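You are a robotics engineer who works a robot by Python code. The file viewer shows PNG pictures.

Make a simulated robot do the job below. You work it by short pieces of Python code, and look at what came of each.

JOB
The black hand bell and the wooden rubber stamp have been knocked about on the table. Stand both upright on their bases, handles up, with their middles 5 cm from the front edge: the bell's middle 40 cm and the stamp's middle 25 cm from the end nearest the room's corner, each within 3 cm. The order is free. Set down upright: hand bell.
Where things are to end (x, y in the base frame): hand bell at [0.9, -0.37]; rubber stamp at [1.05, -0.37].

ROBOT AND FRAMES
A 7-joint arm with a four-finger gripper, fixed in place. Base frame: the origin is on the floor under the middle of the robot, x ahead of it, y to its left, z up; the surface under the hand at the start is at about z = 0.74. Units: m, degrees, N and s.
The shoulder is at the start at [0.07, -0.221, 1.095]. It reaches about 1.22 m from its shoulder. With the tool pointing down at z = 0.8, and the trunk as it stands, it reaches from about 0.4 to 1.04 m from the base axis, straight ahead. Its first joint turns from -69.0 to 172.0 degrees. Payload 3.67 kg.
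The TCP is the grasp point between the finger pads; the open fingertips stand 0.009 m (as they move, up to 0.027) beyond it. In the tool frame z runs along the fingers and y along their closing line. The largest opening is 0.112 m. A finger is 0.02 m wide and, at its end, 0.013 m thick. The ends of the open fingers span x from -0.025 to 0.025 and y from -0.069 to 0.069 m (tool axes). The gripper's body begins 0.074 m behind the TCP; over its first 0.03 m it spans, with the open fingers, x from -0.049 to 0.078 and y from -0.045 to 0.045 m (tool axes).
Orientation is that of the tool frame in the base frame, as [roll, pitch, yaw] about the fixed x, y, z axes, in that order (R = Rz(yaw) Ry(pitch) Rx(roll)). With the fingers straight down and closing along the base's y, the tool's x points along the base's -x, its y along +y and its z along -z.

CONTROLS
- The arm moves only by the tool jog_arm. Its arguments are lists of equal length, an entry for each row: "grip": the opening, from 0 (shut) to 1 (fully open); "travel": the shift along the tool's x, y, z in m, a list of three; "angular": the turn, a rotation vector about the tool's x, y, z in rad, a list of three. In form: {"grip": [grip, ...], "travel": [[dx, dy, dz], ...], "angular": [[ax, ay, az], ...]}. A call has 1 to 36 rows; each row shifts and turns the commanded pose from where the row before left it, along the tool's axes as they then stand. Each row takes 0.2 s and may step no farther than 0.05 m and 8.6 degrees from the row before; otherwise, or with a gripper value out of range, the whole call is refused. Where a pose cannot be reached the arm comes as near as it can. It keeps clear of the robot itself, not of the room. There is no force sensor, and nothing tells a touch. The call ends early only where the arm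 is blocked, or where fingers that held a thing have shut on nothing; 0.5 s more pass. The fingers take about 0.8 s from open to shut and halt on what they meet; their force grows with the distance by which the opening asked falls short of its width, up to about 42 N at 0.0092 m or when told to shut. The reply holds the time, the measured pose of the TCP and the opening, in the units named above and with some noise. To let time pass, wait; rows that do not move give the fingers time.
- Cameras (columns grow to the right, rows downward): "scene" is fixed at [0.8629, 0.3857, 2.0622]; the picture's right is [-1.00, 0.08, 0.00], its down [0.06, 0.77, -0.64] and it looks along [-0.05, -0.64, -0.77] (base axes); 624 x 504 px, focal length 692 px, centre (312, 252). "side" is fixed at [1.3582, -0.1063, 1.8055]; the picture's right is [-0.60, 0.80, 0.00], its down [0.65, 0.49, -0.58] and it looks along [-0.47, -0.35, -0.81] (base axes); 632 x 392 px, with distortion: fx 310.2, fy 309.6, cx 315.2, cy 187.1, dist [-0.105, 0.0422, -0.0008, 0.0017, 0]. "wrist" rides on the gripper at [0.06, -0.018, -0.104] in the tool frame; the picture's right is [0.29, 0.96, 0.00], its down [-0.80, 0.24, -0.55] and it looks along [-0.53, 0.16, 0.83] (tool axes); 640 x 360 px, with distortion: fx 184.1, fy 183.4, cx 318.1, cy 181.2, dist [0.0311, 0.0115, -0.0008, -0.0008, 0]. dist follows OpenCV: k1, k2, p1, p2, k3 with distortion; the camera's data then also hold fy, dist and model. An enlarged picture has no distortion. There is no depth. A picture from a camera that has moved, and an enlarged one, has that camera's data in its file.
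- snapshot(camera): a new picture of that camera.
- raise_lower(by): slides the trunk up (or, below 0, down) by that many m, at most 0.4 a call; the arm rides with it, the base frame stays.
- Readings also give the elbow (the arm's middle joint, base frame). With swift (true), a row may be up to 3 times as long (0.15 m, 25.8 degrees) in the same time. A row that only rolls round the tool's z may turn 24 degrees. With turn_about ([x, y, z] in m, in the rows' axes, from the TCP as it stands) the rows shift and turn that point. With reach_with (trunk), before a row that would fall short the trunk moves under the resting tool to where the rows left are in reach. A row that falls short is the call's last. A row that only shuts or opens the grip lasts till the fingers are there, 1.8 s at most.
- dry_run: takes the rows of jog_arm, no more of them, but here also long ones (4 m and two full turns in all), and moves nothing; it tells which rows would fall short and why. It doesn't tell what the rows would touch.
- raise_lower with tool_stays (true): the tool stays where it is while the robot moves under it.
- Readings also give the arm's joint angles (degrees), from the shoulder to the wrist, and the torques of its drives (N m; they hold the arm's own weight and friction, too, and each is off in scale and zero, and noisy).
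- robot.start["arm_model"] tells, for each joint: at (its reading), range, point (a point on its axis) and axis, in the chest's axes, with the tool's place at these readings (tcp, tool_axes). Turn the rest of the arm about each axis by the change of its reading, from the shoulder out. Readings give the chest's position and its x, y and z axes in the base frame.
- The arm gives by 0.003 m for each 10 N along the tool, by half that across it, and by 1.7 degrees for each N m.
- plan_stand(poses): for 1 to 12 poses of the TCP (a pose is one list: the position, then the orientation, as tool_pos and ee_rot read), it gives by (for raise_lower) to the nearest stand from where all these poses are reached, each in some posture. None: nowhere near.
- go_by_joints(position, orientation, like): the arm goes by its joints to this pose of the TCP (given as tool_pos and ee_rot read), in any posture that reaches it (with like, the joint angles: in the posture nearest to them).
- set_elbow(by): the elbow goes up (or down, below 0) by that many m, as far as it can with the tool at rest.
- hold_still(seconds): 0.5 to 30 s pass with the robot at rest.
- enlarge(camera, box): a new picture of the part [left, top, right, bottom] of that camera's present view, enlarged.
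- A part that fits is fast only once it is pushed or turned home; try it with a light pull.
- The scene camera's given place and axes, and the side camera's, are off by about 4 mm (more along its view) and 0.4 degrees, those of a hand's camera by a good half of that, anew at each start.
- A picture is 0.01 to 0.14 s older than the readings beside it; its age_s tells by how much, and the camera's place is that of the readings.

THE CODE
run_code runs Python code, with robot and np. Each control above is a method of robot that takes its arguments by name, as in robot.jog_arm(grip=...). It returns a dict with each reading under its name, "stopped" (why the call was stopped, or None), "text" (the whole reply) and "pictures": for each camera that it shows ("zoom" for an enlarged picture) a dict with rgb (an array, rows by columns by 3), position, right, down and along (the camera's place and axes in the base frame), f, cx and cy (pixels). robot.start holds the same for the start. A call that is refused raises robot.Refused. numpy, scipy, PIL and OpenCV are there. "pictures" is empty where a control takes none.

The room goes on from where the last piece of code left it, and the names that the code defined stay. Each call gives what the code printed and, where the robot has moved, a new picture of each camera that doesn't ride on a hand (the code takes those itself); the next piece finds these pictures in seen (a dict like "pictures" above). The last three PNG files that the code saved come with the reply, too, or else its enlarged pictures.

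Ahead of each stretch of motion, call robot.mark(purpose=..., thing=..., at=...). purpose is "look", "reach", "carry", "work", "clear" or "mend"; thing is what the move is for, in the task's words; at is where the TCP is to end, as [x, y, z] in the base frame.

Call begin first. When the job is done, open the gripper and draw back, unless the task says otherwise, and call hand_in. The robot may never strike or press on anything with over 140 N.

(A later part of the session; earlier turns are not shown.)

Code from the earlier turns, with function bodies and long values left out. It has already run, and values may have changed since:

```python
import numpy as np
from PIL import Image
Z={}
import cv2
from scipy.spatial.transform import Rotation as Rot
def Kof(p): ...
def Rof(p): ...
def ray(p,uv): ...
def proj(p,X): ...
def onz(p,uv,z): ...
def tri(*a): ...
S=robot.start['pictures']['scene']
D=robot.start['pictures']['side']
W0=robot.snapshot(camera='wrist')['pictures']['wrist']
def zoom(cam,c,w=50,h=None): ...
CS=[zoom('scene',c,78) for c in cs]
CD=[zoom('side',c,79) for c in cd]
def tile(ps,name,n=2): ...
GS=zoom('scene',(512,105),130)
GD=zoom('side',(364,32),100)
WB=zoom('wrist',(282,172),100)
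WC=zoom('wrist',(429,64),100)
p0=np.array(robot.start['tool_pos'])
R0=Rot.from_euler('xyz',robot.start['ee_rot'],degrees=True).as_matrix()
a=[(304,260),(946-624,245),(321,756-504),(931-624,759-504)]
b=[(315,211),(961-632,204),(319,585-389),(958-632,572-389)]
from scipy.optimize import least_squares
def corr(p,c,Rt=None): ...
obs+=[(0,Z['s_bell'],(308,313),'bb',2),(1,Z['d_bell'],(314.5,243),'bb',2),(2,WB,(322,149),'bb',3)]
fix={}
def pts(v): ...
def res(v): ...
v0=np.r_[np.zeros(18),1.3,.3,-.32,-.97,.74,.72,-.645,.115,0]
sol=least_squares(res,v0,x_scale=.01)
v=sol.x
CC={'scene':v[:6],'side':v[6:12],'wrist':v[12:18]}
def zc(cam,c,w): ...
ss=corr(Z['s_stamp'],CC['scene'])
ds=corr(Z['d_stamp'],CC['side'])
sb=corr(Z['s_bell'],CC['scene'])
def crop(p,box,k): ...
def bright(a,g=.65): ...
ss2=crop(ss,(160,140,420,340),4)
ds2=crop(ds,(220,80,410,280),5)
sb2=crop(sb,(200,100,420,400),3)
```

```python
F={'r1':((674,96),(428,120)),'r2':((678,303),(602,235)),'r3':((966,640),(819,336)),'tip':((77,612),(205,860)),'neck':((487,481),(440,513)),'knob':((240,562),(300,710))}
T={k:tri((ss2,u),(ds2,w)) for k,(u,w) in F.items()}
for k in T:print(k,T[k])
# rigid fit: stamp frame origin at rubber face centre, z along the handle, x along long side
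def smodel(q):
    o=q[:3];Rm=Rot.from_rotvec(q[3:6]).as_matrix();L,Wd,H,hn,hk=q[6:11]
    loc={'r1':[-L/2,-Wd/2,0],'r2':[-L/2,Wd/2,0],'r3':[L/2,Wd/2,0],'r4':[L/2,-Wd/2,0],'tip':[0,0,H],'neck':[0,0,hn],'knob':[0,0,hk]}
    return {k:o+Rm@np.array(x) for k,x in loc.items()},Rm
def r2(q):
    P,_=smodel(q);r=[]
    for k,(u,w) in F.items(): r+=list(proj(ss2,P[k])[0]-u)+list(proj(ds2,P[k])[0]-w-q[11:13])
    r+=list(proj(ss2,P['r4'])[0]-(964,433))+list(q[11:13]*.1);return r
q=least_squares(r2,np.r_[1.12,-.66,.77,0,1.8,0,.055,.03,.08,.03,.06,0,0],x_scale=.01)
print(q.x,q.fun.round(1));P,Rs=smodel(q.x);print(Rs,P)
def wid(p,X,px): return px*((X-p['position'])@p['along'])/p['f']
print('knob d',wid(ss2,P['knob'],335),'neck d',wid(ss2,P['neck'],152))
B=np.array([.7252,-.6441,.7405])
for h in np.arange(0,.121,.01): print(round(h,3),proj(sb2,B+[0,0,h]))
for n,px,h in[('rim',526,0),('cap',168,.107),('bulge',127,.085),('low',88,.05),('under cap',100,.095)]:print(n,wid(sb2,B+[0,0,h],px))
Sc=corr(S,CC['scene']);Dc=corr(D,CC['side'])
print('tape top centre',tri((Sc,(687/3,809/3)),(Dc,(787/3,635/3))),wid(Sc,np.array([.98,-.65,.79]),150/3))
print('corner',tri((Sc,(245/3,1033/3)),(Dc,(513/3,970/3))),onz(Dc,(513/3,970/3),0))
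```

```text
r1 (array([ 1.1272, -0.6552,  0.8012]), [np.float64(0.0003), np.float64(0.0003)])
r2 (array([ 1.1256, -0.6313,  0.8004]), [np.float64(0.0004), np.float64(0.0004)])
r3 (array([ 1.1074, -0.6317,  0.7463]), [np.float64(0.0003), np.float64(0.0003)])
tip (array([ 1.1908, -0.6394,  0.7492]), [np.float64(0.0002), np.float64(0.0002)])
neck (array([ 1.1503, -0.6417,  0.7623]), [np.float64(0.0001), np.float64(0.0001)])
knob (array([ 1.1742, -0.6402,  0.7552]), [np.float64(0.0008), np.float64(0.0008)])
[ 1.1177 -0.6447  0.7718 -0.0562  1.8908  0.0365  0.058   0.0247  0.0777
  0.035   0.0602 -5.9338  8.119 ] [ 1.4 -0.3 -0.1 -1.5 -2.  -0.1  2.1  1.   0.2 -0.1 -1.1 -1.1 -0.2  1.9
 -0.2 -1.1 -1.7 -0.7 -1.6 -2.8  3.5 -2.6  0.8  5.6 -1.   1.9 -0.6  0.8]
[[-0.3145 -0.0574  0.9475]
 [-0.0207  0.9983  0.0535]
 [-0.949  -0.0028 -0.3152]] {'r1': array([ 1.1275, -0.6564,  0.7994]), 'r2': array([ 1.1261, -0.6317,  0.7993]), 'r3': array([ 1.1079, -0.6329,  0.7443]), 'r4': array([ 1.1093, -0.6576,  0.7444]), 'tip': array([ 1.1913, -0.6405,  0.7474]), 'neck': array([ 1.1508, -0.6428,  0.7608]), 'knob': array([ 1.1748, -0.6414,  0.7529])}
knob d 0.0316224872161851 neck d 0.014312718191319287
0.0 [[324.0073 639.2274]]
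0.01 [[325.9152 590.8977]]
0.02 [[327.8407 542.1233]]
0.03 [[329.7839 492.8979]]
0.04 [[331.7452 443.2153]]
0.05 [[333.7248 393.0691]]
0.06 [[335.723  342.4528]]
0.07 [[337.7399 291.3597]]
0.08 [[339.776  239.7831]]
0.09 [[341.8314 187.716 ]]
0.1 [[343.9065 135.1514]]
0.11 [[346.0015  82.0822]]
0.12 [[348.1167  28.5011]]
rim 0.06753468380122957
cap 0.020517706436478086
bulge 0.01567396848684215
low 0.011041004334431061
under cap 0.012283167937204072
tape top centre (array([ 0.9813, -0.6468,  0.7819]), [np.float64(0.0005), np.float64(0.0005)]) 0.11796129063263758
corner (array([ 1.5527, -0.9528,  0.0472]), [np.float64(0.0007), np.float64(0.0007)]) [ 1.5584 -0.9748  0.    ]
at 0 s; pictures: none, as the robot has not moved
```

```python
ts=zc('scene',(229,276),78);td=zc('side',(263,215),66);tile([ts,td],'tape.png')
from scipy.spatial.transform import Slerp
def Rh(az,dn,roll=0):
    # hand pointing at azimuth az, dn degrees below the horizontal (90 = straight down, >90 back), camera on top
    az,dn=np.radians([az,dn]);z=np.array([np.cos(az)*np.cos(dn),np.sin(az)*np.cos(dn),-np.sin(dn)])
    x=np.array([np.cos(az)*np.sin(dn),np.sin(az)*np.sin(dn),np.cos(dn)])
    return np.array([x,np.cross(z,x),z]).T@Rot.from_euler('z',roll,degrees=True).as_matrix()
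def rows(p,R,poses):
    tr=[];an=[]
    for p2,R2 in poses:
        tr.append((R.T@(np.array(p2)-p)).tolist());an.append(Rot.from_matrix(R.T@R2).as_rotvec().tolist());p,R=np.array(p2),R2
    return tr,an
def dry(p,R,poses):
    tr,an=rows(p,R,poses);r=robot.dry_run(grip=[.5]*len(tr),travel=tr,angular=an);print(r['text']);return r
h=Rs[:,2];upb=-Rs[:,0];o=q.x[:3]+[0,0,.002]
pg=o+.010*h+.019*upb
R1=Rh(3.2,39);G1=pg-R1[:,2]*.008
print(pg,G1)
for sg in(1,-1):
    seq=[(p0+(G1+[-.05,0,.07]-p0)*t,Rh(3.2*t,90-51*t,sg*180*(1-t))) for t in np.linspace(0,1,7)[1:]]
    seq+=[(G1,R1),(G1+[-.02,.02,.08],R1),([.74,-.45,G1[2]+.06],R1),([.74,-.45,G1[2]],R1),([.77,-.45,.81],Rh(3,85)),([.80,-.45,.78],Rh(3,132)),([.82,-.45,.85],Rh(3,125)),([.93,-.41,.86],Rh(0,75)),([1.03,-.37,.83],Rh(0,24)),([1.03,-.37,.793],Rh(0,24))]
    r=dry(p0,R0,seq)
print(r.keys())
```

```text
tape.png 632 504
[ 1.1331 -0.6437  0.7887] [ 1.1269 -0.6441  0.7938]
every row is in reach
would fall short: row 3, 4, 5, 6, 7, 8, 9, 10, 11, 12, 13, 14, 15, 16 (row 3: joint 7 at its end (1 is at the shoulder); short by 0.041 m and 11.0 degrees; another posture of the arm reaches the last pose; with reach_with the robot looks for a place from which the rows are in reach)
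dict_keys(['stopped', 'text', 'would fall short', 'pictures'])
at 0 s; pictures: scene, side, tape.png
```

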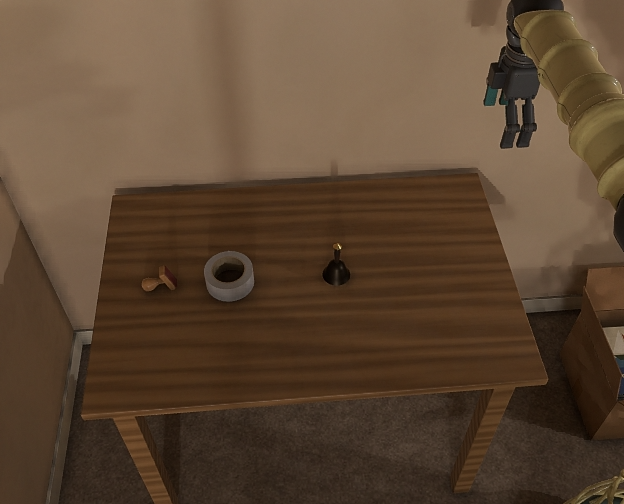

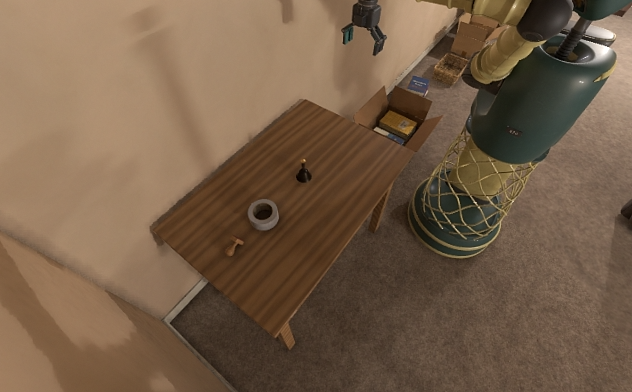

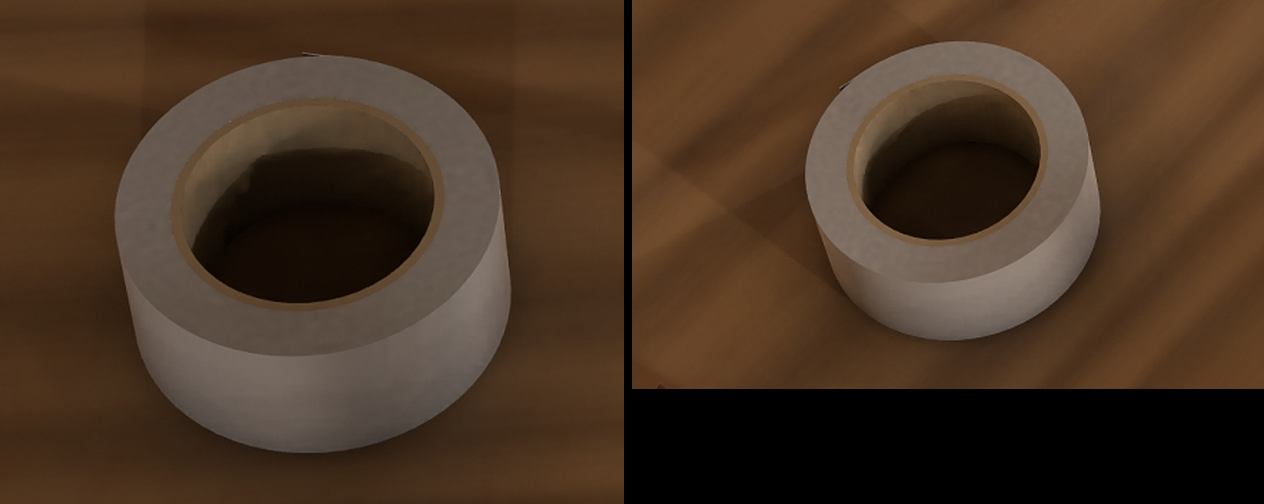

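```python
c,_=tri((ts,(308,204)),(td,(947-632,159.5)));print(c,_)
def circ(c,r,n=720):t=np.linspace(0,2*np.pi,n);return np.c_[c[0]+r*np.cos(t),c[1]+r*np.sin(t),c[2]+0*t]
def rt(x):
    r=[]
    for p,m in[(ts,(115,500,56,356,453)),(td,(805-632,1089-632,41,283,340))]:
        u=proj(p,circ(x[:3],x[3]));w=proj(p,circ([x[0],x[1],x[4]],x[3]))
        r+=list(np.array([u[:,0].min(),u[:,0].max(),u[:,1].min(),u[:,1].max(),w[:,1].max()])-m)
    return r
tp=least_squares(rt,[.98,-.647,.785,.056,.74]);print(tp.x,tp.fun.round(1))
gs=corr(GS,CC['scene']);gd=corr(GD,CC['side'])
# box on the -x side of the hand and other hand points in the tool frame
for n,u,w in[('box low +y',(223,175),(917-632,170)),('box low -y',(197,132),(888-632,158)),('screw',(312,211),(996-632,163)),('knuckle pin',(288,361),(1025-632,266))]:
    X,e=tri((gs,u),(gd,w));print(n,R0.T@(X-p0),e)
for l in[[-.049,0,-.074],[-.049,0,-.085],[-.03,0,-.074],[-.025,0,.027],[-.028,0,-.02]]:print(l,G1+R1@l)
```

```text
[ 0.9819 -0.6436  0.7861] [np.float64(0.0001), np.float64(0.0001)]
[ 0.9818 -0.6432  0.7872  0.0574  0.7391] [ 0.1  0.2 -0.5  0.1 -0.3  0.4 -0.1  0.4  0.1  0.5]
box low +y [-0.0392  0.002  -0.0767] [np.float64(0.0013), np.float64(0.0013)]
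box low -y [-0.0467 -0.0136 -0.0831] [np.float64(0.0002), np.float64(0.0002)]
screw [-0.017   0.0378 -0.084 ] [np.float64(0.0004), np.float64(0.0004)]
knuckle pin [-0.0245  0.0688 -0.0395] [np.float64(0.001), np.float64(0.001)]
[-0.049, 0, -0.074] [ 1.0387 -0.649   0.8023]
[-0.049, 0, -0.085] [ 1.0302 -0.6495  0.8092]
[-0.03, 0, -0.074] [ 1.0507 -0.6483  0.817 ]
[-0.025, 0, 0.027] [ 1.1322 -0.6438  0.7573]
[-0.028, 0, -0.02] [ 1.0938 -0.6459  0.7846]
at 0 s; pictures: none, as the robot has not moved
```

```python
state={'p':p0.copy(),'R':R0.copy(),'g':1.0}
def meas(r): return np.array(r['tool_pos']),Rot.from_euler('xyz',r['ee_rot'],degrees=True).as_matrix()
def sample(fn,vmax=.045,wmax=8.2,rin=2,rout=3,N=600):
    ts_=np.linspace(0,1,N+1);Ps=[fn(t) for t in ts_]
    c=np.r_[0,np.cumsum([max(np.linalg.norm(b[0]-a[0])/vmax,np.degrees(Rot.from_matrix(a[1].T@b[1]).magnitude())/wmax,1e-9) for a,b in zip(Ps,Ps[1:])])]
    n=1
    while True:
        w=np.array([min(1,(i+1)/(rin+1),(n-i)/(rout+1)) for i in range(n)])
        if w.sum()>=c[-1]:break
        n+=1
    s=np.cumsum(w)/w.sum()*c[-1]
    return [fn(t) for t in np.interp(s,c,ts_)]
def run(poses,test=False):
    tr,an=rows(state['p'],state['R'],[(a,b) for a,b,_ in poses]);g=[float(np.clip(x[2],0,1)) for x in poses]
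    print(len(g),'rows')
    if test:
        r=robot.dry_run(grip=g,travel=tr,angular=an);print(r['text']);return r
    r=robot.jog_arm(grip=g,travel=tr,angular=an);print(r['text'])
    state.update(p=np.array(poses[-1][0]),R=poses[-1][1],g=g[-1],last=r)
    p,R=meas(r);print('err',p-state['p'],np.degrees(Rot.from_matrix(R@state['R'].T).as_rotvec()))
    return r
def bez(P,t):
    P=[np.array(x,float) for x in P]
    while len(P)>1:P=[a+(b-a)*t for a,b in zip(P,P[1:])]
    return P[0]
def ss_(t,a=0,b=1): t=np.clip((t-a)/(b-a),0,1);return t*t*(3-2*t)
pre1=G1+[-.040,-.002,.045]
f=lambda t:(bez([p0,pre1+[-.18,-.005,.19],pre1],t),Rh(3.2*t,90-51*t,180*(1-t)),1-.42*ss_(t,.5,.9))
ps=sample(f);r=run(ps,True)
if not r['would fall short']:
    robot.mark(purpose='reach',thing='rubber stamp',at=G1.round(3).tolist())
    r=run(ps)
    W1=corr(robot.snapshot(camera='wrist')['pictures']['wrist'],CC['wrist'])
    Image.fromarray(W1['rgb']).resize((1280,720),Image.LANCZOS).save('W1.png')
    u=proj(W1,P['neck'])[0];w1=zc('wrist',u,160);w1=crop(w1,(0,0,640,358),2)
    im=bright(w1['rgb']).copy()
    for k in P:
        u=proj(w1,P[k]+[0,0,.002])[0];print(k,u);cv2.circle(im,tuple(int(x) for x in u),3,(0,255,0),-1)
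    Image.fromarray(im).save('w1z.png')
    tile([zc('scene',(185,245),156),zc('side',(250,215),110)],'fx.png')
```

```text
26 rows
every row is in reach
Traceback (most recent call last):
  File "code10", line 30, in <module>
    if not r['would fall short']:
           ~^^^^^^^^^^^^^^^^^^^^
KeyError: 'would fall short'
at 0 s; pictures: scene, side
```

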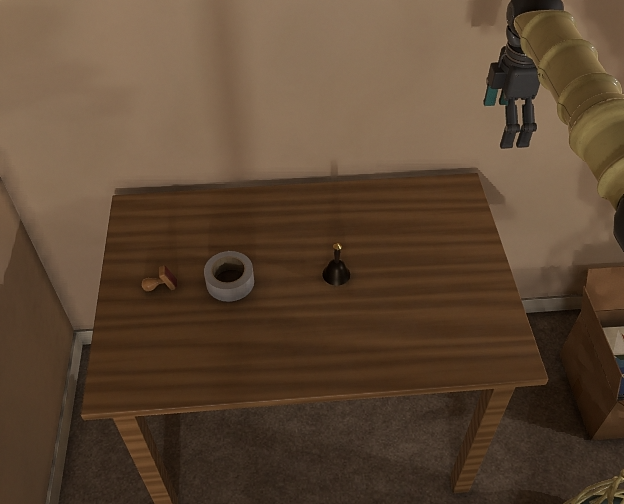

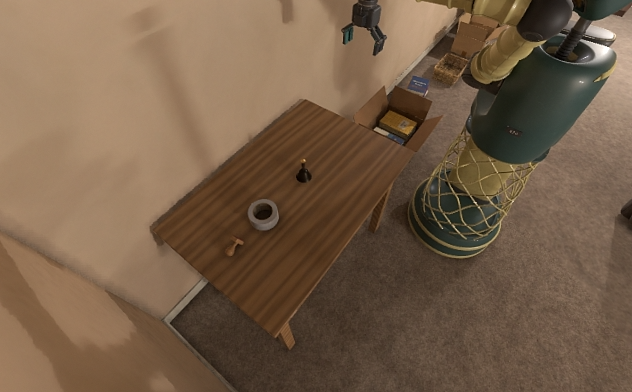

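```python
robot.mark(purpose='reach',thing='rubber stamp',at=G1.round(3).tolist())
r=run(ps)
W1=corr(robot.snapshot(camera='wrist')['pictures']['wrist'],CC['wrist'])
Image.fromarray(W1['rgb']).resize((1280,720),Image.LANCZOS).save('W1.png')
u=proj(W1,P['neck'])[0];w1=zc('wrist',u,160);w1=crop(w1,(0,0,640,358),2)
im=bright(w1['rgb']).copy()
for k in P:
    u=proj(w1,P[k]+[0,0,.002])[0];print(k,u);cv2.circle(im,tuple(int(x) for x in u),3,(0,255,0),-1)
Image.fromarray(im).save('w1z.png')
fx=[zc('scene',(185,245),156),zc('side',(250,215),110)];tile(fx,'fx.png')
```

```text
26 rows
time: 6.4
tool_pos: [1.0886, -0.6449, 0.8384]
ee_rot: [179.8, -51.1, 3.3]
width: 0.0638
joint angles: [103.8, 20.9, -20.8, 43.1, -101.2, 32.0, -82.4]
joint torques: [53.01, -6.3, -3.6, -25.4, 1.06, -0.09, 0.01]
elbow: [0.5429, -0.422, 1.1741]
joints allow a turn about the tool's z of: [250.0, -90.0]
trunk travel left (down, up): [-0.543, 0.297]
chest position: [0.0014, -0.0017, 1.0944]
chest axes: [[1.0, 0.0, -0.0004], [0.0, 1.0, 0.0008], [0.0004, -0.0008, 1.0]]
err [ 0.0017  0.0012 -0.0004] [-0.1199 -0.107  -0.0555]
r1 [774.2687 406.592 ]
r2 [566.5664 348.6687]
r3 [480.7505 634.9656]
r4 [645.8189 675.2835]
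tip [671.2653 168.0276]
neck [641.5517 349.2671]
knob [659.9139 237.2659]
fx.png 632 504
at 6 s; pictures: scene, side, W1.png, w1z.png, fx.png
```

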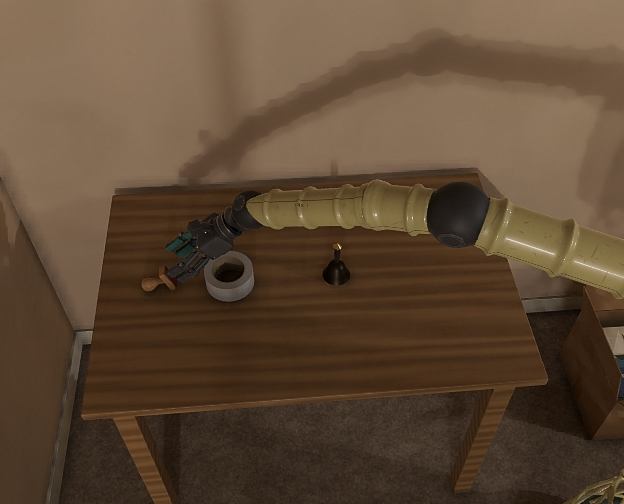

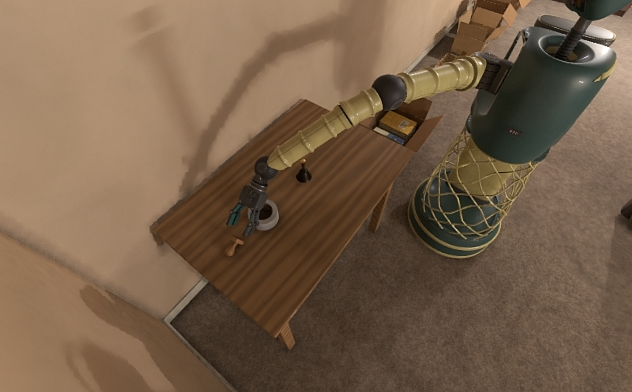

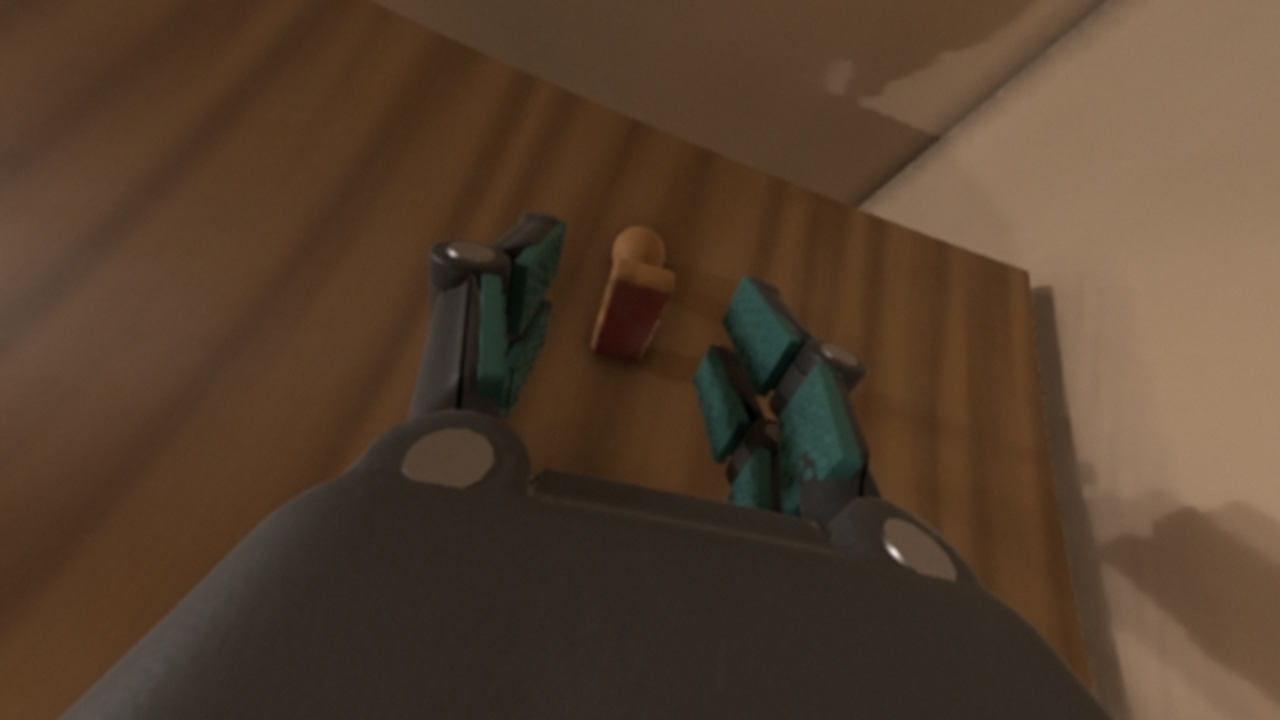

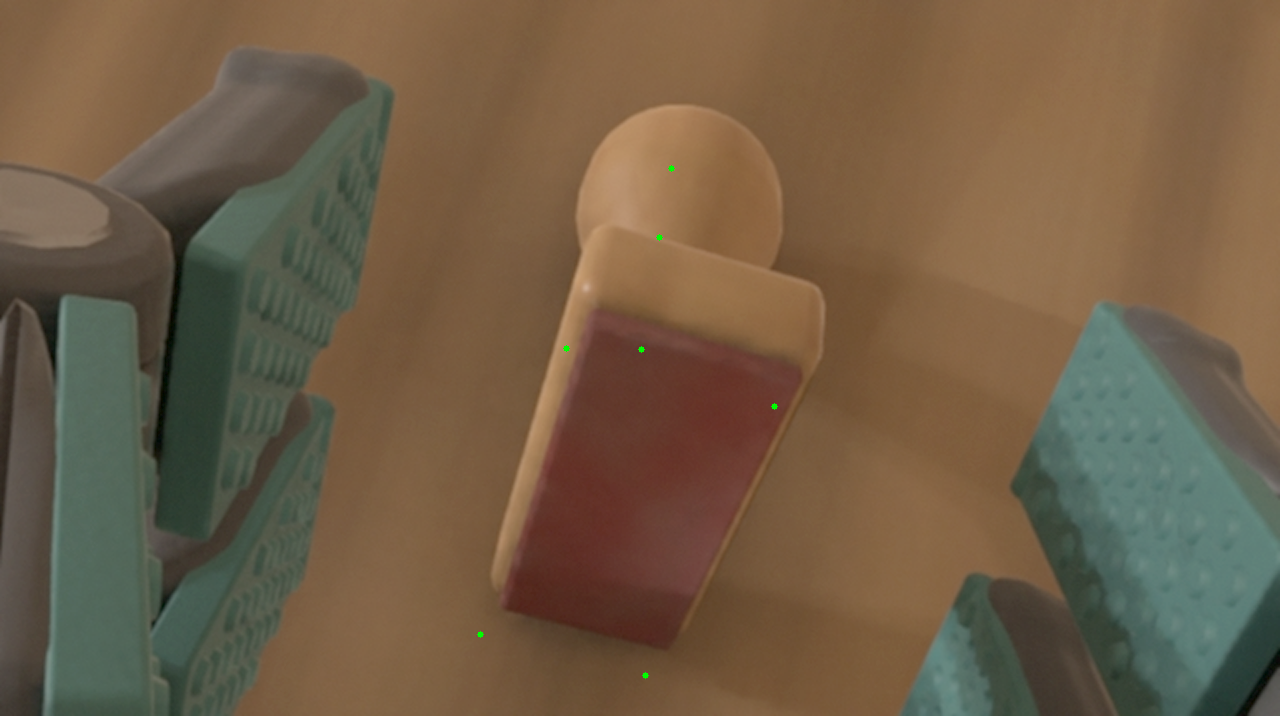

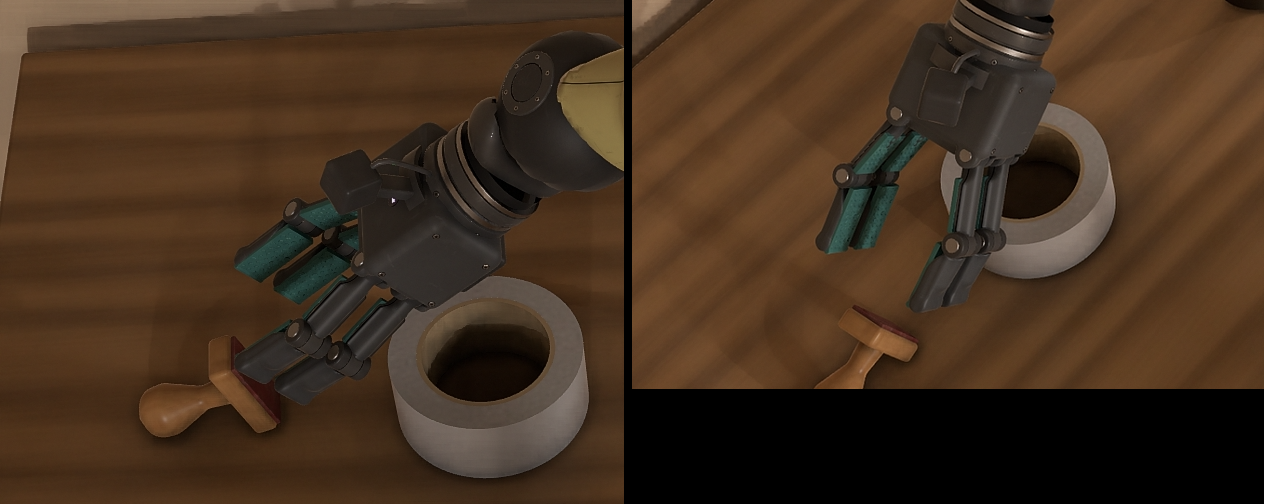

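```python
p1,Rm1=meas(r)
def unc(p,cam): return corr(p,-CC[cam])
obs2=list(obs)
for k,(u,w) in F.items(): obs2+=[(0,unc(ss2,'scene'),u,k,4),(1,unc(ds2,'side'),w,k,4)]
obs2.append((0,unc(ss2,'scene'),(964,433),'r4',4))
w1u=unc(w1,'wrist')
for k,u in dict(r1=(797,388),r2=(587,330),r3=(501,608),r4=(667,648),knob=(679,208)).items():obs2.append((2,w1u,u,k,4))
obs2.append((2,unc(W1,'wrist'),(1029/2,271/2),'c3',1.2))
tipobs={.0245:((236,267),(196,254),(1099,303)),.0055:((254,282),(214,250),(1011,487)),-.0055:(None,None,(966,576)),-.0245:((294,304),(236,247),None)}
for x,us in tipobs.items():
    for ci,(p,u) in enumerate(zip([unc(fx[0],'scene'),unc(fx[1],'side'),w1u],us)):
        if u:obs2.append((ci,p,u,'t%g'%x,[2,2,6][ci]))
def pts2(v):
    Pp=pts(v);Pp.update(smodel(v[27:38])[0])
    for x in tipobs:Pp['t%g'%x]=p1+Rm1@[x,.032,v[38]]
    return Pp
def res2(v):
    Pp=pts2(v);r=[]
    for ci,p,uv,n,s in obs2: r+=list((proj(corr(p,v[6*ci:6*ci+6]),Pp[n])[0]-uv)/s)
    for ci,k in enumerate([1,1,.6]):
        r+=list(v[6*ci:6*ci+3]/(np.array([.003,.003,.006])*k))+list(v[6*ci+3:6*ci+6]/np.radians(.3*k))
    r+=[(v[22]-.74)/.01,v[26]/.01];return np.array(r)
sol2=least_squares(res2,np.r_[v,q.x[:11],.024],x_scale=.01);v2=sol2.x
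print(v2[:18].reshape(3,6),v2[18:27],v2[27:],sol2.fun.round(1))
P2,Rs2=smodel(v2[27:38]);print(Rs2,P2)
```

```text
[[ 0.0004  0.0002 -0.0037  0.0034 -0.0049  0.0034]
 [-0.0022 -0.0005 -0.0048  0.0012 -0.0022  0.0026]
 [-0.0011  0.0003  0.0006 -0.0045 -0.0013 -0.0001]] [ 1.2989  0.3001 -0.3202 -0.9685  0.7402  0.7274 -0.6453  0.1151  0.0015] [ 1.1206 -0.6457  0.7742 -0.0536  1.8844  0.0412  0.0573  0.0249  0.0777
  0.0349  0.0603  0.0247] [-0.3  0.7 -1.3 -1.5  0.3  0.4  0.4 -0.8 -0.7 -0.4 -0.4  0.3  0.5  0.2
 -0.1  0.3  0.8  0.3  0.1 -0.1 -0.2  0.1 -0.1 -0.   0.3 -0.6  0.4  1.
  0.2  0.1 -0.   0.3  0.2 -0.1 -0.3  0.2  0.2 -0.5  0.3 -0.   0.4 -0.4
 -0.1 -0.3  0.9 -0.2  0.4 -0.7  0.9 -0.1 -0.2 -0.6  0.1  0.1  0.7 -0.1
 -0.7 -0.2 -0.6  0.1 -0.2  0.5  0.1 -0.4 -0.5 -0.3 -0.4 -0.8  0.4 -0.6
  0.   1.6 -1.1  0.1 -0.2 -0.6  0.3 -0.8 -0.6  0.7 -0.7  1.  -0.5  1.8
 -0.5 -0.4 -1.   0.7 -0.5  0.2 -0.  -0.   2.5  0.3 -0.4  0.9  0.2 -0.9
  0.3 -0.3  1.7  0.2  2.4  0.4  0.1  0.1 -0.6  0.7 -0.9  0.7 -0.7 -0.2
 -0.8  0.2 -0.4  0.5 -0.6  0.2  0.2 -1.4 -0.4 -0.   0.   0.2]
[[-0.3085 -0.058   0.9494]
 [-0.0164  0.9983  0.0556]
 [-0.9511  0.0016 -0.309 ]] {'r1': array([ 1.1302, -0.6576,  0.8015]), 'r2': array([ 1.1287, -0.6328,  0.8015]), 'r3': array([ 1.111 , -0.6337,  0.747 ]), 'r4': array([ 1.1125, -0.6586,  0.747 ]), 'tip': array([ 1.1943, -0.6414,  0.7502]), 'neck': array([ 1.1538, -0.6437,  0.7634]), 'knob': array([ 1.1779, -0.6423,  0.7556])}
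at 6 s; pictures: none, as the robot has not moved
```

```python
CC={'scene':v2[:6],'side':v2[6:12],'wrist':v2[12:18]}
SM=v2[27:38].copy()
rs=[robot.snapshot(camera='wrist') for i in range(4)]
print([x.get('tool_pos') for x in rs],[x['pictures']['wrist']['position'] for x in rs])
state['p']=state['p']+(p1-state['p'])*.7
h=Rs2[:,2];upb=-Rs2[:,0];o=SM[:3]
pg=o+.010*h+.018*upb
G1=pg-R1[:,2]*.009;print(G1)
a0=state['p'].copy();g0=state['g']
ps=sample(lambda t:(a0+(G1-a0)*t,R1,g0-(g0-.45)*t),vmax=.018,rin=1,rout=2)
ps+=[(G1,R1,.30),(G1,R1,.10),(G1,R1,.10)]
r=run(ps,True)
if 'would fall short' not in r:
    robot.mark(purpose='reach',thing='rubber stamp',at=G1.round(3).tolist())
    r=run(ps)
    def views(X,name='v.png',ws=(110,80,200)):
        out=[]
        for cam,w in zip(['scene','side','wrist'],ws):
            p=corr(robot.snapshot(camera=cam)['pictures'][cam],CC[cam]);out.append(zc(cam,proj(p,X)[0],w))
        tile([dict(rgb=bright(x['rgb'],.75)) for x in out],name);return out
    V=views(pg)
```

```text
[None, None, None, None] [array([ 1.0454, -0.629 ,  0.9508]), array([ 1.0454, -0.629 ,  0.9508]), array([ 1.0454, -0.629 ,  0.9508]), array([ 1.0454, -0.629 ,  0.9508])]
[ 1.1287 -0.6452  0.7939]
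8 rows
every row is in reach
8 rows
time: 8.9
tool_pos: [1.1285, -0.6435, 0.7937]
ee_rot: [-179.7, -51.0, 3.0]
width: 0.0301
joint angles: [88.2, 22.1, -26.0, 17.8, -105.2, 36.4, -63.3]
joint torques: [53.27, 2.12, -2.82, -23.8, 1.12, -0.36, -0.15]
elbow: [0.5441, -0.4316, 1.045]
joints allow a turn about the tool's z of: [230.0, -110.0]
trunk travel left (down, up): [-0.543, 0.297]
chest position: [0.0012, -0.0017, 1.0944]
chest axes: [[1.0, 0.0, -0.0003], [0.0, 1.0, 0.0007], [0.0003, -0.0007, 1.0]]
err [-0.0002  0.0017 -0.0002] [0.1885 0.0102 0.0331]
v.png 640 504
at 9 s; pictures: scene, side, v.png
```

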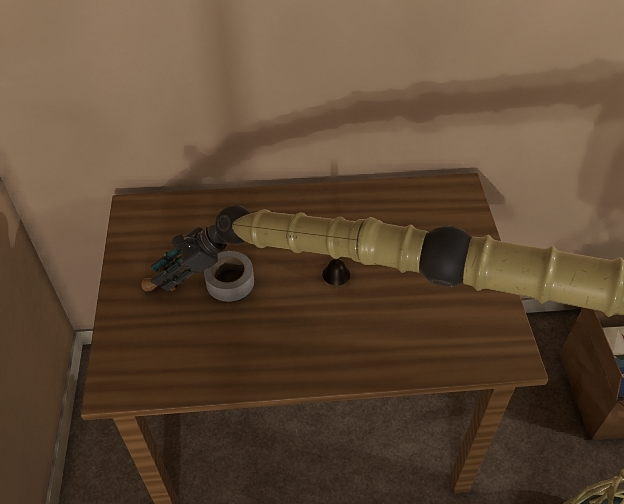

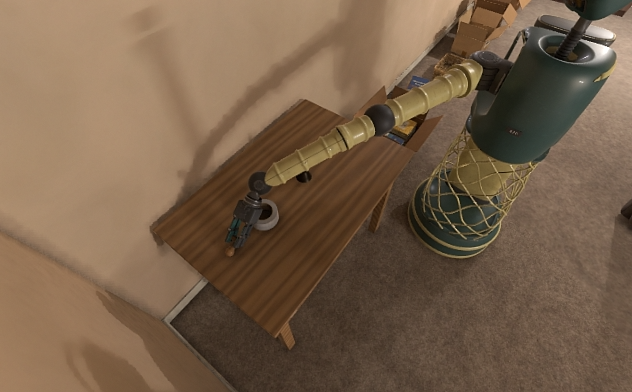

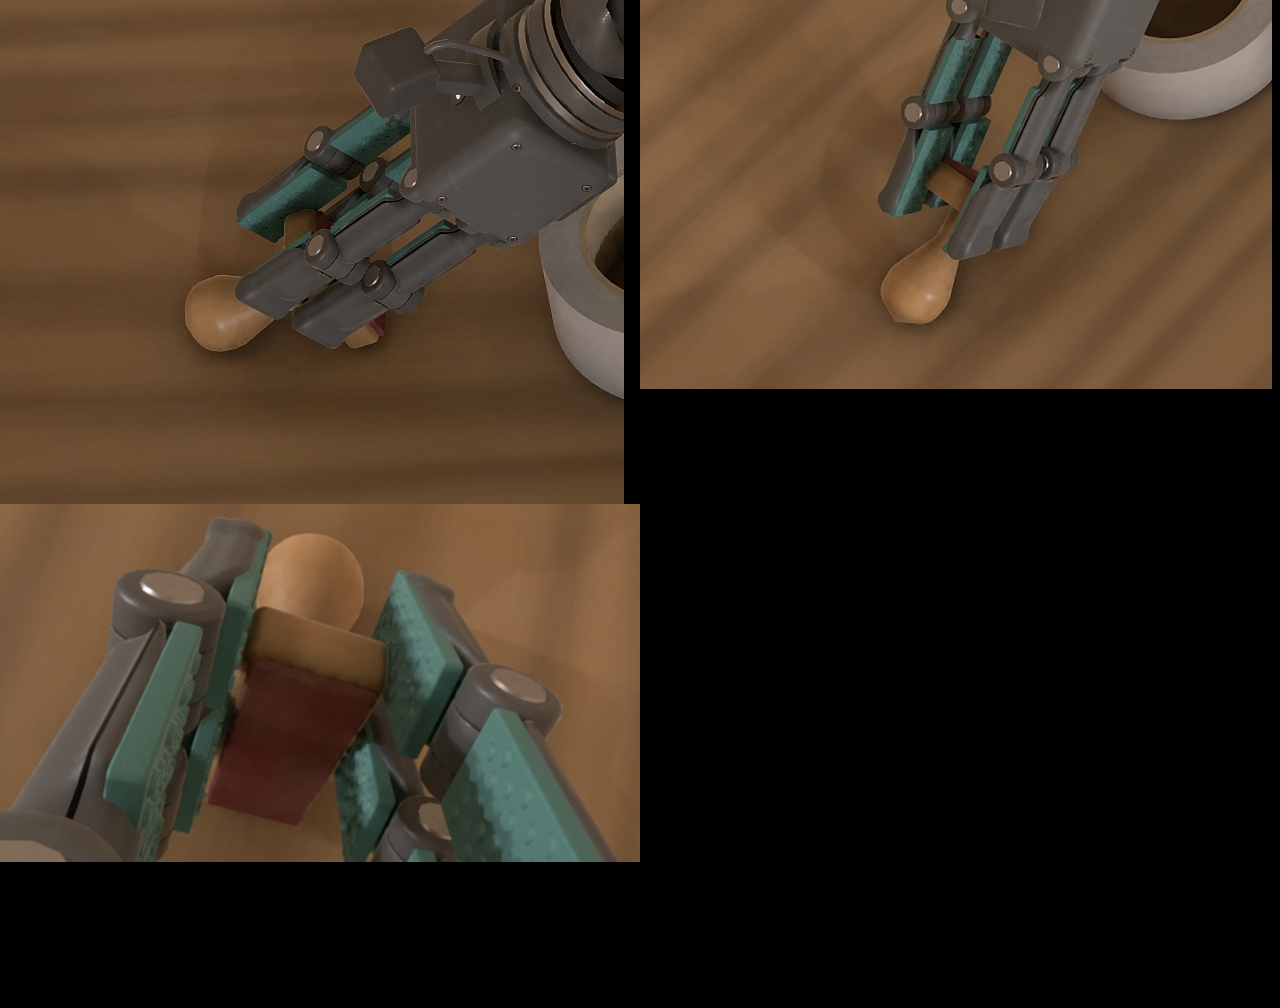

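```python
AM=robot.start['arm_model'];last=state['last'];chest=np.array(last['chest position'])
def fk(qd):
    Rr=np.eye(3);t=np.zeros(3);J=[]
    for i in range(7):
        pt=np.array(AM['point'][i]);ax=np.array(AM['axis'][i]);J.append(chest+Rr@pt+t)
        Ri=Rot.from_rotvec(ax/np.linalg.norm(ax)*np.radians(qd[i]-AM['at'][i])).as_matrix()
        t=t+Rr@(pt-Ri@pt);Rr=Rr@Ri
    return chest+Rr@np.array(AM['tcp'])+t,Rr@np.array(AM['tool_axes']).T,J
qn=np.array(last['joint angles']);print(fk(qn)[0])
def ik(p,R,q0):
    def e(qd):
        a,b,_=fk(qd);return np.r_[(a-p)*1000,np.degrees(Rot.from_matrix(b@R.T).as_rotvec())*3,(qd[2]+24)*.1]
    return least_squares(e,q0).x
pG,RG=meas(last)
kn_t=R1.T@(P2['knob']-G1);print(kn_t)
for xi,yi,az in[(.74,-.45,3),(.84,-.47,35),(.88,-.48,50)]:
    Ra=Rh(az,39);A=np.array([xi,yi,G1[2]]);K=A+Ra@kn_t;Rb=Rh(az,132);kt=np.array([.015,0,.017]);Rf=Rh(15,24);Kf=np.array([1.05,-.37,.8005])
    keys=[(G1,R1),(G1+[-.02,.02,.07],R1),(A+[0,0,.05],Ra),(A,Ra),(K+[0,0,.07],Rh(az,90)),(K-Rb@kt,Rb),(K-Rb@kt+[0,0,.05],Rb),(Kf-Rf@kt+[0,0,.04],Rf),(Kf-Rf@kt,Rf)]
    qq=qn.copy();print(xi,yi,az)
    for (a_,Ra_),(b_,Rb_) in zip(keys,keys[1:]):
        sl=Slerp([0,1],Rot.from_matrix([Ra_,Rb_]))
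        for t in np.linspace(0,1,6)[1:]:qq=ik(a_+(b_-a_)*t,sl(t).as_matrix(),qq)
        print(qq.round(0),fk(qq)[2][3].round(2),fk(qq)[2][5].round(2))
    dry(G1,R1,keys[1:])
```

```text
[ 1.1293 -0.6449  0.7941]
[ 0.0012 -0.0001  0.0624]
0.74 -0.45 3
[ 104.   18.  -24.   41. -102.   33.  -77.] [ 0.55 -0.4   1.18] [ 0.94 -0.63  1.  ]
[ 135.    9.  -24.  120.  -40.   45. -157.] [ 0.46 -0.32  1.43] [ 0.57 -0.46  0.98]
[ 128.    8.  -24.  119.  -37.   49. -157.] [ 0.5  -0.31  1.39] [ 0.57 -0.46  0.93]
[ 127.    1.  -24.   91. -152.   42.  -40.] [ 0.5  -0.25  1.38] [ 0.79 -0.45  1.05]
[ 107.    3.  -24.   59. -172.   90.  -24.] [ 0.58 -0.26  1.21] [ 0.94 -0.44  0.94]
[ 111.    3.  -24.   61. -173.   92.  -25.] [ 0.57 -0.26  1.25] [ 0.94 -0.44  0.99]
[ 114.   -0.  -24.   81.  -43.   49. -136.] [ 0.56 -0.24  1.27] [ 0.83 -0.43  0.92]
[ 110.    0.  -24.   79.  -40.   50. -138.] [ 0.57 -0.24  1.24] [ 0.83 -0.43  0.88]
every row is in reach
0.84 -0.47 35
[ 104.   18.  -24.   41. -102.   33.  -77.] [ 0.55 -0.4   1.18] [ 0.94 -0.63  1.  ]
[ 128.   16.  -24.   96.  -86.   52. -139.] [ 0.48 -0.38  1.37] [ 0.7  -0.57  0.98]
[ 122.   16.  -24.   94.  -82.   54. -142.] [ 0.51 -0.38  1.33] [ 0.7  -0.57  0.93]
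[ 120.    2.  -24.   75. -154.   51.  -66.] [ 0.54 -0.25  1.33] [ 0.88 -0.44  1.05]
[ 101.   -1.  -24.   45. -185.   88.  -44.] [ 0.59 -0.23  1.16] [ 1.   -0.36  0.94]
[ 105.   -1.  -24.   47. -186.   89.  -45.] [ 0.58 -0.23  1.19] [ 1.   -0.36  0.99]
[ 114.   -0.  -24.   81.  -43.   49. -136.] [ 0.56 -0.24  1.27] [ 0.83 -0.43  0.92]
[ 110.    0.  -24.   79.  -40.   50. -138.] [ 0.57 -0.24  1.24] [ 0.83 -0.43  0.88]
every row is in reach
0.88 -0.48 50
[ 104.   18.  -24.   41. -102.   33.  -77.] [ 0.55 -0.4   1.18] [ 0.94 -0.63  1.  ]
[ 122.   18.  -24.   81. -101.   62. -132.] [ 0.51 -0.4   1.32] [ 0.77 -0.61  0.98]
[ 117.   18.  -24.   80.  -97.   63. -135.] [ 0.52 -0.39  1.29] [ 0.77 -0.61  0.93]
[ 117.    2.  -24.   68. -155.   54.  -79.] [ 0.55 -0.26  1.3 ] [ 0.91 -0.44  1.05]
[ 100.   -2.  -24.   44. -191.   82.  -54.] [ 0.59 -0.22  1.15] [ 1.01 -0.33  0.94]
[ 104.   -3.  -24.   47. -191.   83.  -55.] [ 0.58 -0.21  1.19] [ 1.01 -0.33  0.99]
[ 114.   -0.  -24.   81.  -43.   49. -136.] [ 0.56 -0.24  1.27] [ 0.83 -0.43  0.92]
[ 110.    0.  -24.   79.  -40.   50. -138.] [ 0.57 -0.24  1.24] [ 0.83 -0.43  0.88]
every row is in reach
at 9 s; pictures: scene, side
```

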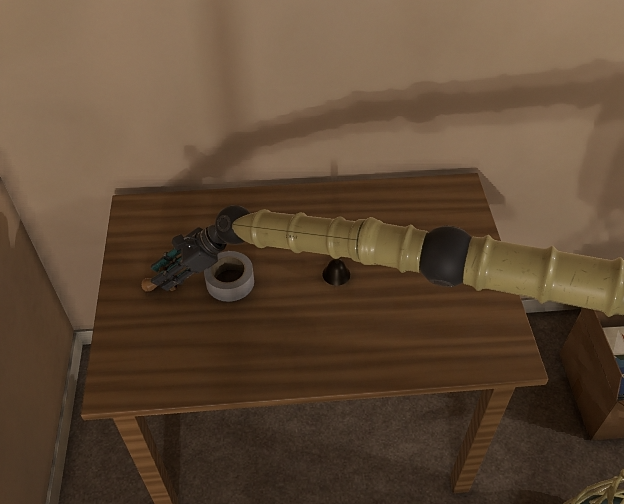

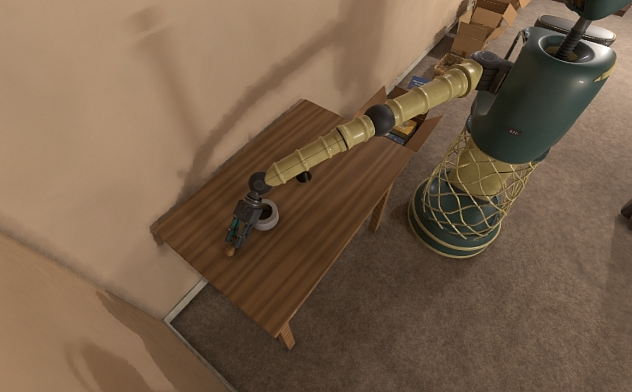

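```python
A=np.array([.745,-.45,G1[2]])
f=lambda t:(bez([G1,G1+[-.005,0,.08],[1.07,-.52,.90],[.80,-.45,.88],A+[0,0,.07],A],t),R1,.10)
ps=sample(f,vmax=.046,rin=2,rout=5)
r=run(ps,True)
if 'would fall short' not in r:
    robot.mark(purpose='carry',thing='rubber stamp',at=A.round(3).tolist())
    r=run(ps)
    V=views(A+R1@[0,0,.03])
```

```text
15 rows
every row is in reach
15 rows
time: 12.4
tool_pos: [0.7444, -0.4501, 0.7949]
ee_rot: [-179.8, -51.1, 3.2]
width: 0.0301
joint angles: [126.3, 4.3, -26.8, 118.1, -38.9, 51.8, -152.2]
joint torques: [38.93, -5.23, -7.25, -9.64, 0.65, 0.91, -0.22]
elbow: [0.5072, -0.275, 1.3778]
joints allow a turn about the tool's z of: [360.0, -50.0]
trunk travel left (down, up): [-0.543, 0.297]
chest position: [0.0009, -0.0013, 1.0937]
chest axes: [[1.0, 0.0, 0.0], [0.0, 1.0, 0.0004], [0.0, -0.0004, 1.0]]
err [-0.0006 -0.0001  0.001 ] [ 0.1311 -0.0928  0.1555]
v.png 640 504
at 12 s; pictures: scene, side, v.png
```

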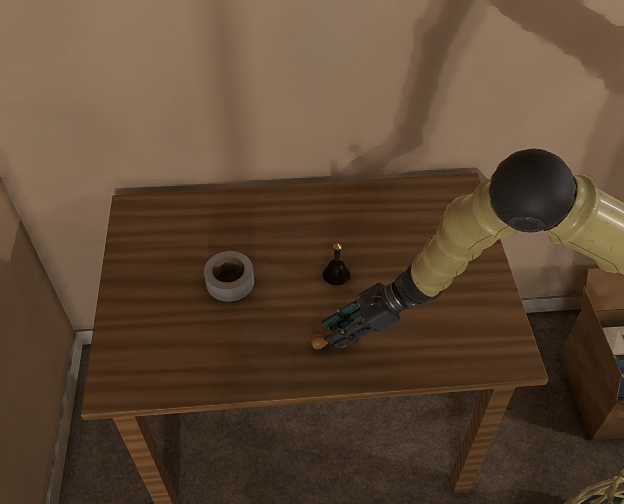

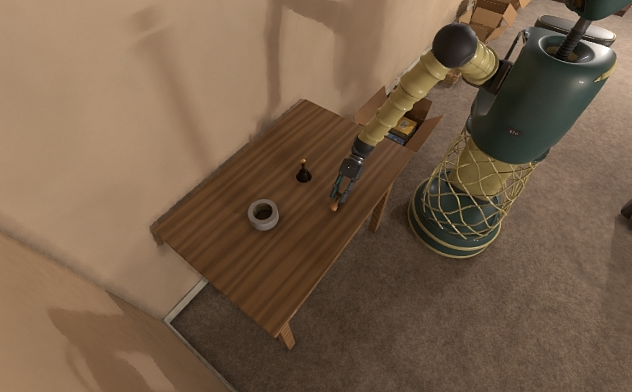

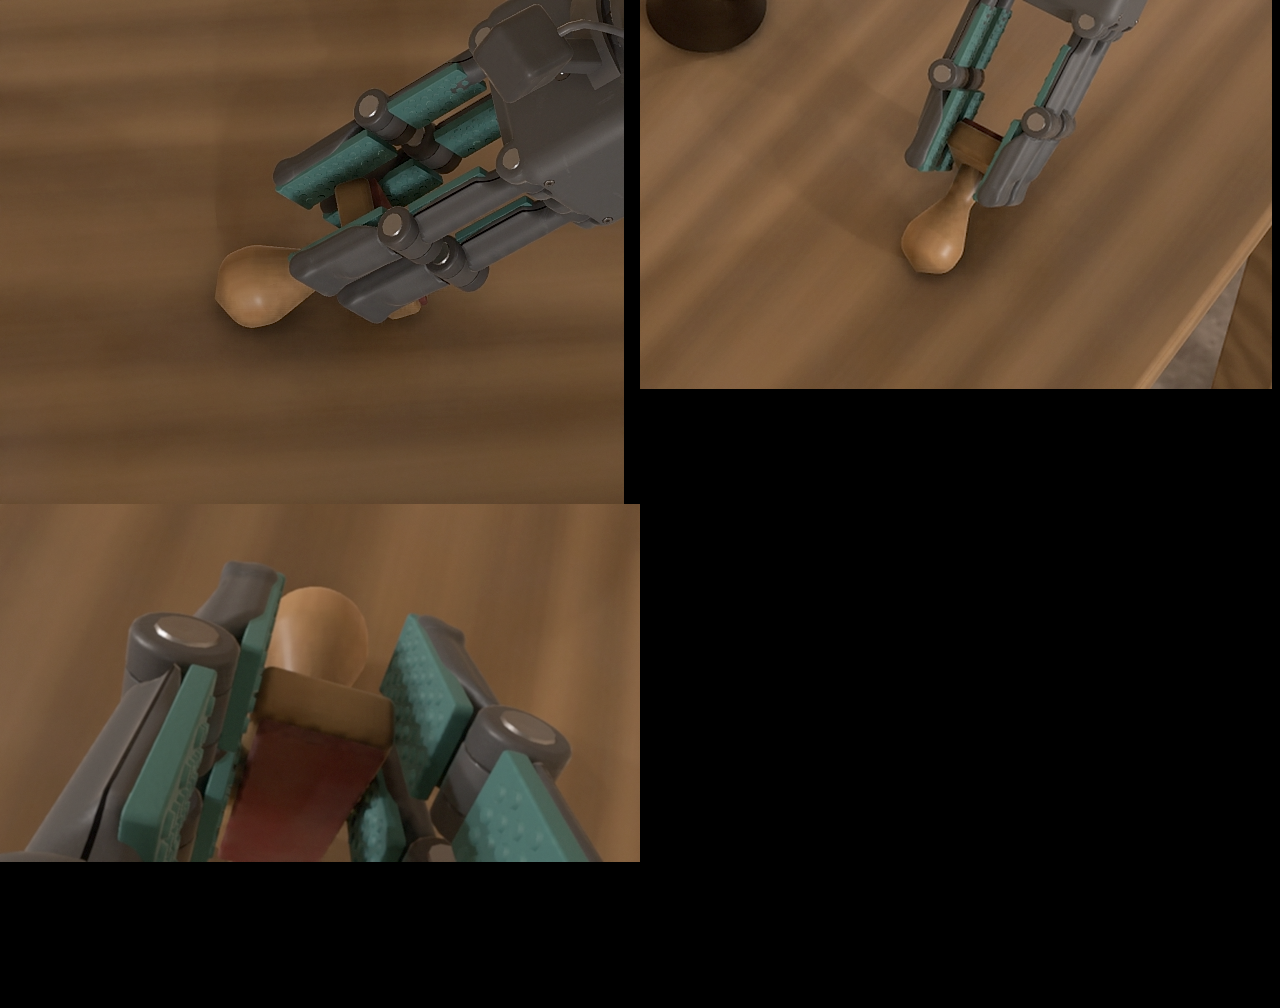

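```python
sa=corr(unc(ss2,'scene'),CC['scene']) # placeholder, replaced below
sa=crop(corr(Z['s_stamp'],CC['scene']),(160,140,420,340),4);da=crop(corr(Z['d_stamp'],CC['side']),(220,80,410,280),5)
sil_s=np.array([(560,370),(522,386),(465,408),(350,400),(228,391),(170,408),(115,443),(85,490),(73,550),(77,615),(140,698),(180,725),(235,735),(290,725),(350,698),(420,635),(510,556),(650,521),(700,505)],np.float32)
sil_d=np.array([(470,310),(450,348),(385,470),(362,492),(205,600),(170,645),(145,695),(141,725),(150,760),(203,860),(330,870),(370,858),(400,835),(443,775),(458,735),(495,555),(603,415),(630,380)],np.float32)
for hh in np.arange(.03,.079,.002):
    out=[]
    for p,sil in[(sa,sil_s),(da,sil_d)]:
        best=0
        for rr in np.arange(.002,.02,.0001):
            t=np.linspace(0,2*np.pi,60);X=SM[:3]+np.c_[rr*np.cos(t),rr*np.sin(t),hh+0*t]@Rs2.T
            u=proj(p,X);d=np.array([cv2.pointPolygonTest(sil,(float(a),float(b)),True) for a,b in u])
            ax=proj(p,[SM[:3],P2['tip']]);n=np.array([-(ax[1]-ax[0])[1],(ax[1]-ax[0])[0]]);sd=(u-ax[0])@n>0
            if d[sd].min()+d[~sd].min()>0:best=rr
        out.append(round(best*2000,1))
    print(round(hh,3),out)
```

```text
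0.03 [np.float64(15.0), np.float64(15.6)]
0.032 [np.float64(14.8), np.float64(15.2)]
0.034 [np.float64(14.6), np.float64(14.8)]
0.036 [np.float64(15.2), np.float64(15.2)]
0.038 [np.float64(16.8), np.float64(16.6)]
0.04 [np.float64(18.4), np.float64(18.2)]
0.042 [np.float64(20.0), np.float64(19.8)]
0.044 [np.float64(21.6), np.float64(21.6)]
0.046 [np.float64(23.2), np.float64(23.2)]
0.048 [np.float64(24.8), np.float64(24.8)]
0.05 [np.float64(26.4), np.float64(26.4)]
0.052 [np.float64(28.0), np.float64(28.2)]
0.054 [np.float64(29.6), np.float64(29.8)]
0.056 [np.float64(31.0), np.float64(30.8)]
0.058 [np.float64(31.4), np.float64(31.4)]
0.06 [np.float64(31.8), np.float64(31.4)]
0.062 [np.float64(31.8), np.float64(31.4)]
0.064 [np.float64(31.0), np.float64(31.0)]
0.066 [np.float64(30.0), np.float64(30.4)]
0.068 [np.float64(28.2), np.float64(29.0)]
0.07 [np.float64(25.4), np.float64(26.2)]
0.072 [np.float64(20.2), np.float64(21.8)]
0.074 [np.float64(13.6), np.float64(14.4)]
0.076 [np.float64(6.0), np.float64(7.0)]
0.078 [0, 0]
at 12 s; pictures: none, as the robot has not moved
```

```python
oA=A+R1@(R1.T@(SM[:3]-G1));K=oA+.059*h;print(K)
Rb=Rh(3.2,132);kt=np.array([.017,0,.0185]);G2=K-Rb@kt
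pre2=G2+[.006,0,.018]
ft=np.array([0,0,.02]);s0=A+R1@ft;s1=pre2+Rb@ft
def f(t):
    Rr=Rh(3.2,39+93*t);return (bez([s0,s0+[.005,0,.035],s1+[0,0,.03],s1],t)-Rr@ft,Rr,.56)
ps=[(A,R1,.34),(A,R1,.56)]+sample(f,rin=2,rout=2)
print([round(min((p+R@np.array([x,0,.027]))[2] for x in(-.025,.025)),3) for p,R,_ in ps])
r=run(ps+[(G2,Rb,.56)],True)
if 'would fall short' not in r:
    robot.mark(purpose='reach',thing='rubber stamp',at=G2.round(3).tolist())
    r=run(ps)
    V=views(oA+.04*h)
```

```text
[ 0.793  -0.4472  0.756 ]
[np.float64(0.758), np.float64(0.758), np.float64(0.761), np.float64(0.767), np.float64(0.776), np.float64(0.783), np.float64(0.789), np.float64(0.794), np.float64(0.798), np.float64(0.798), np.float64(0.793), np.float64(0.787), np.float64(0.779), np.float64(0.771), np.float64(0.765), np.float64(0.762)]
17 rows
every row is in reach
16 rows
time: 16.8
tool_pos: [0.7966, -0.4468, 0.7999]
ee_rot: [-180.0, 42.2, 3.3]
width: 0.0627
joint angles: [100.1, -6.9, -48.1, 57.9, -150.2, 96.2, -37.2]
joint torques: [53.97, -0.87, -14.77, -14.27, -0.51, 0.74, -0.02]
elbow: [0.5849, -0.1865, 1.1587]
joints allow a turn about the tool's z of: [220.0, -140.0]
trunk travel left (down, up): [-0.543, 0.297]
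chest position: [0.001, -0.0011, 1.0944]
chest axes: [[1.0, 0.0001, 0.0], [-0.0001, 1.0, 0.0002], [0.0, -0.0002, 1.0]]
err [-0.0021  0.0004  0.0008] [-0.0113  0.1997  0.1   ]
v.png 640 504
at 17 s; pictures: scene, side, v.png
```

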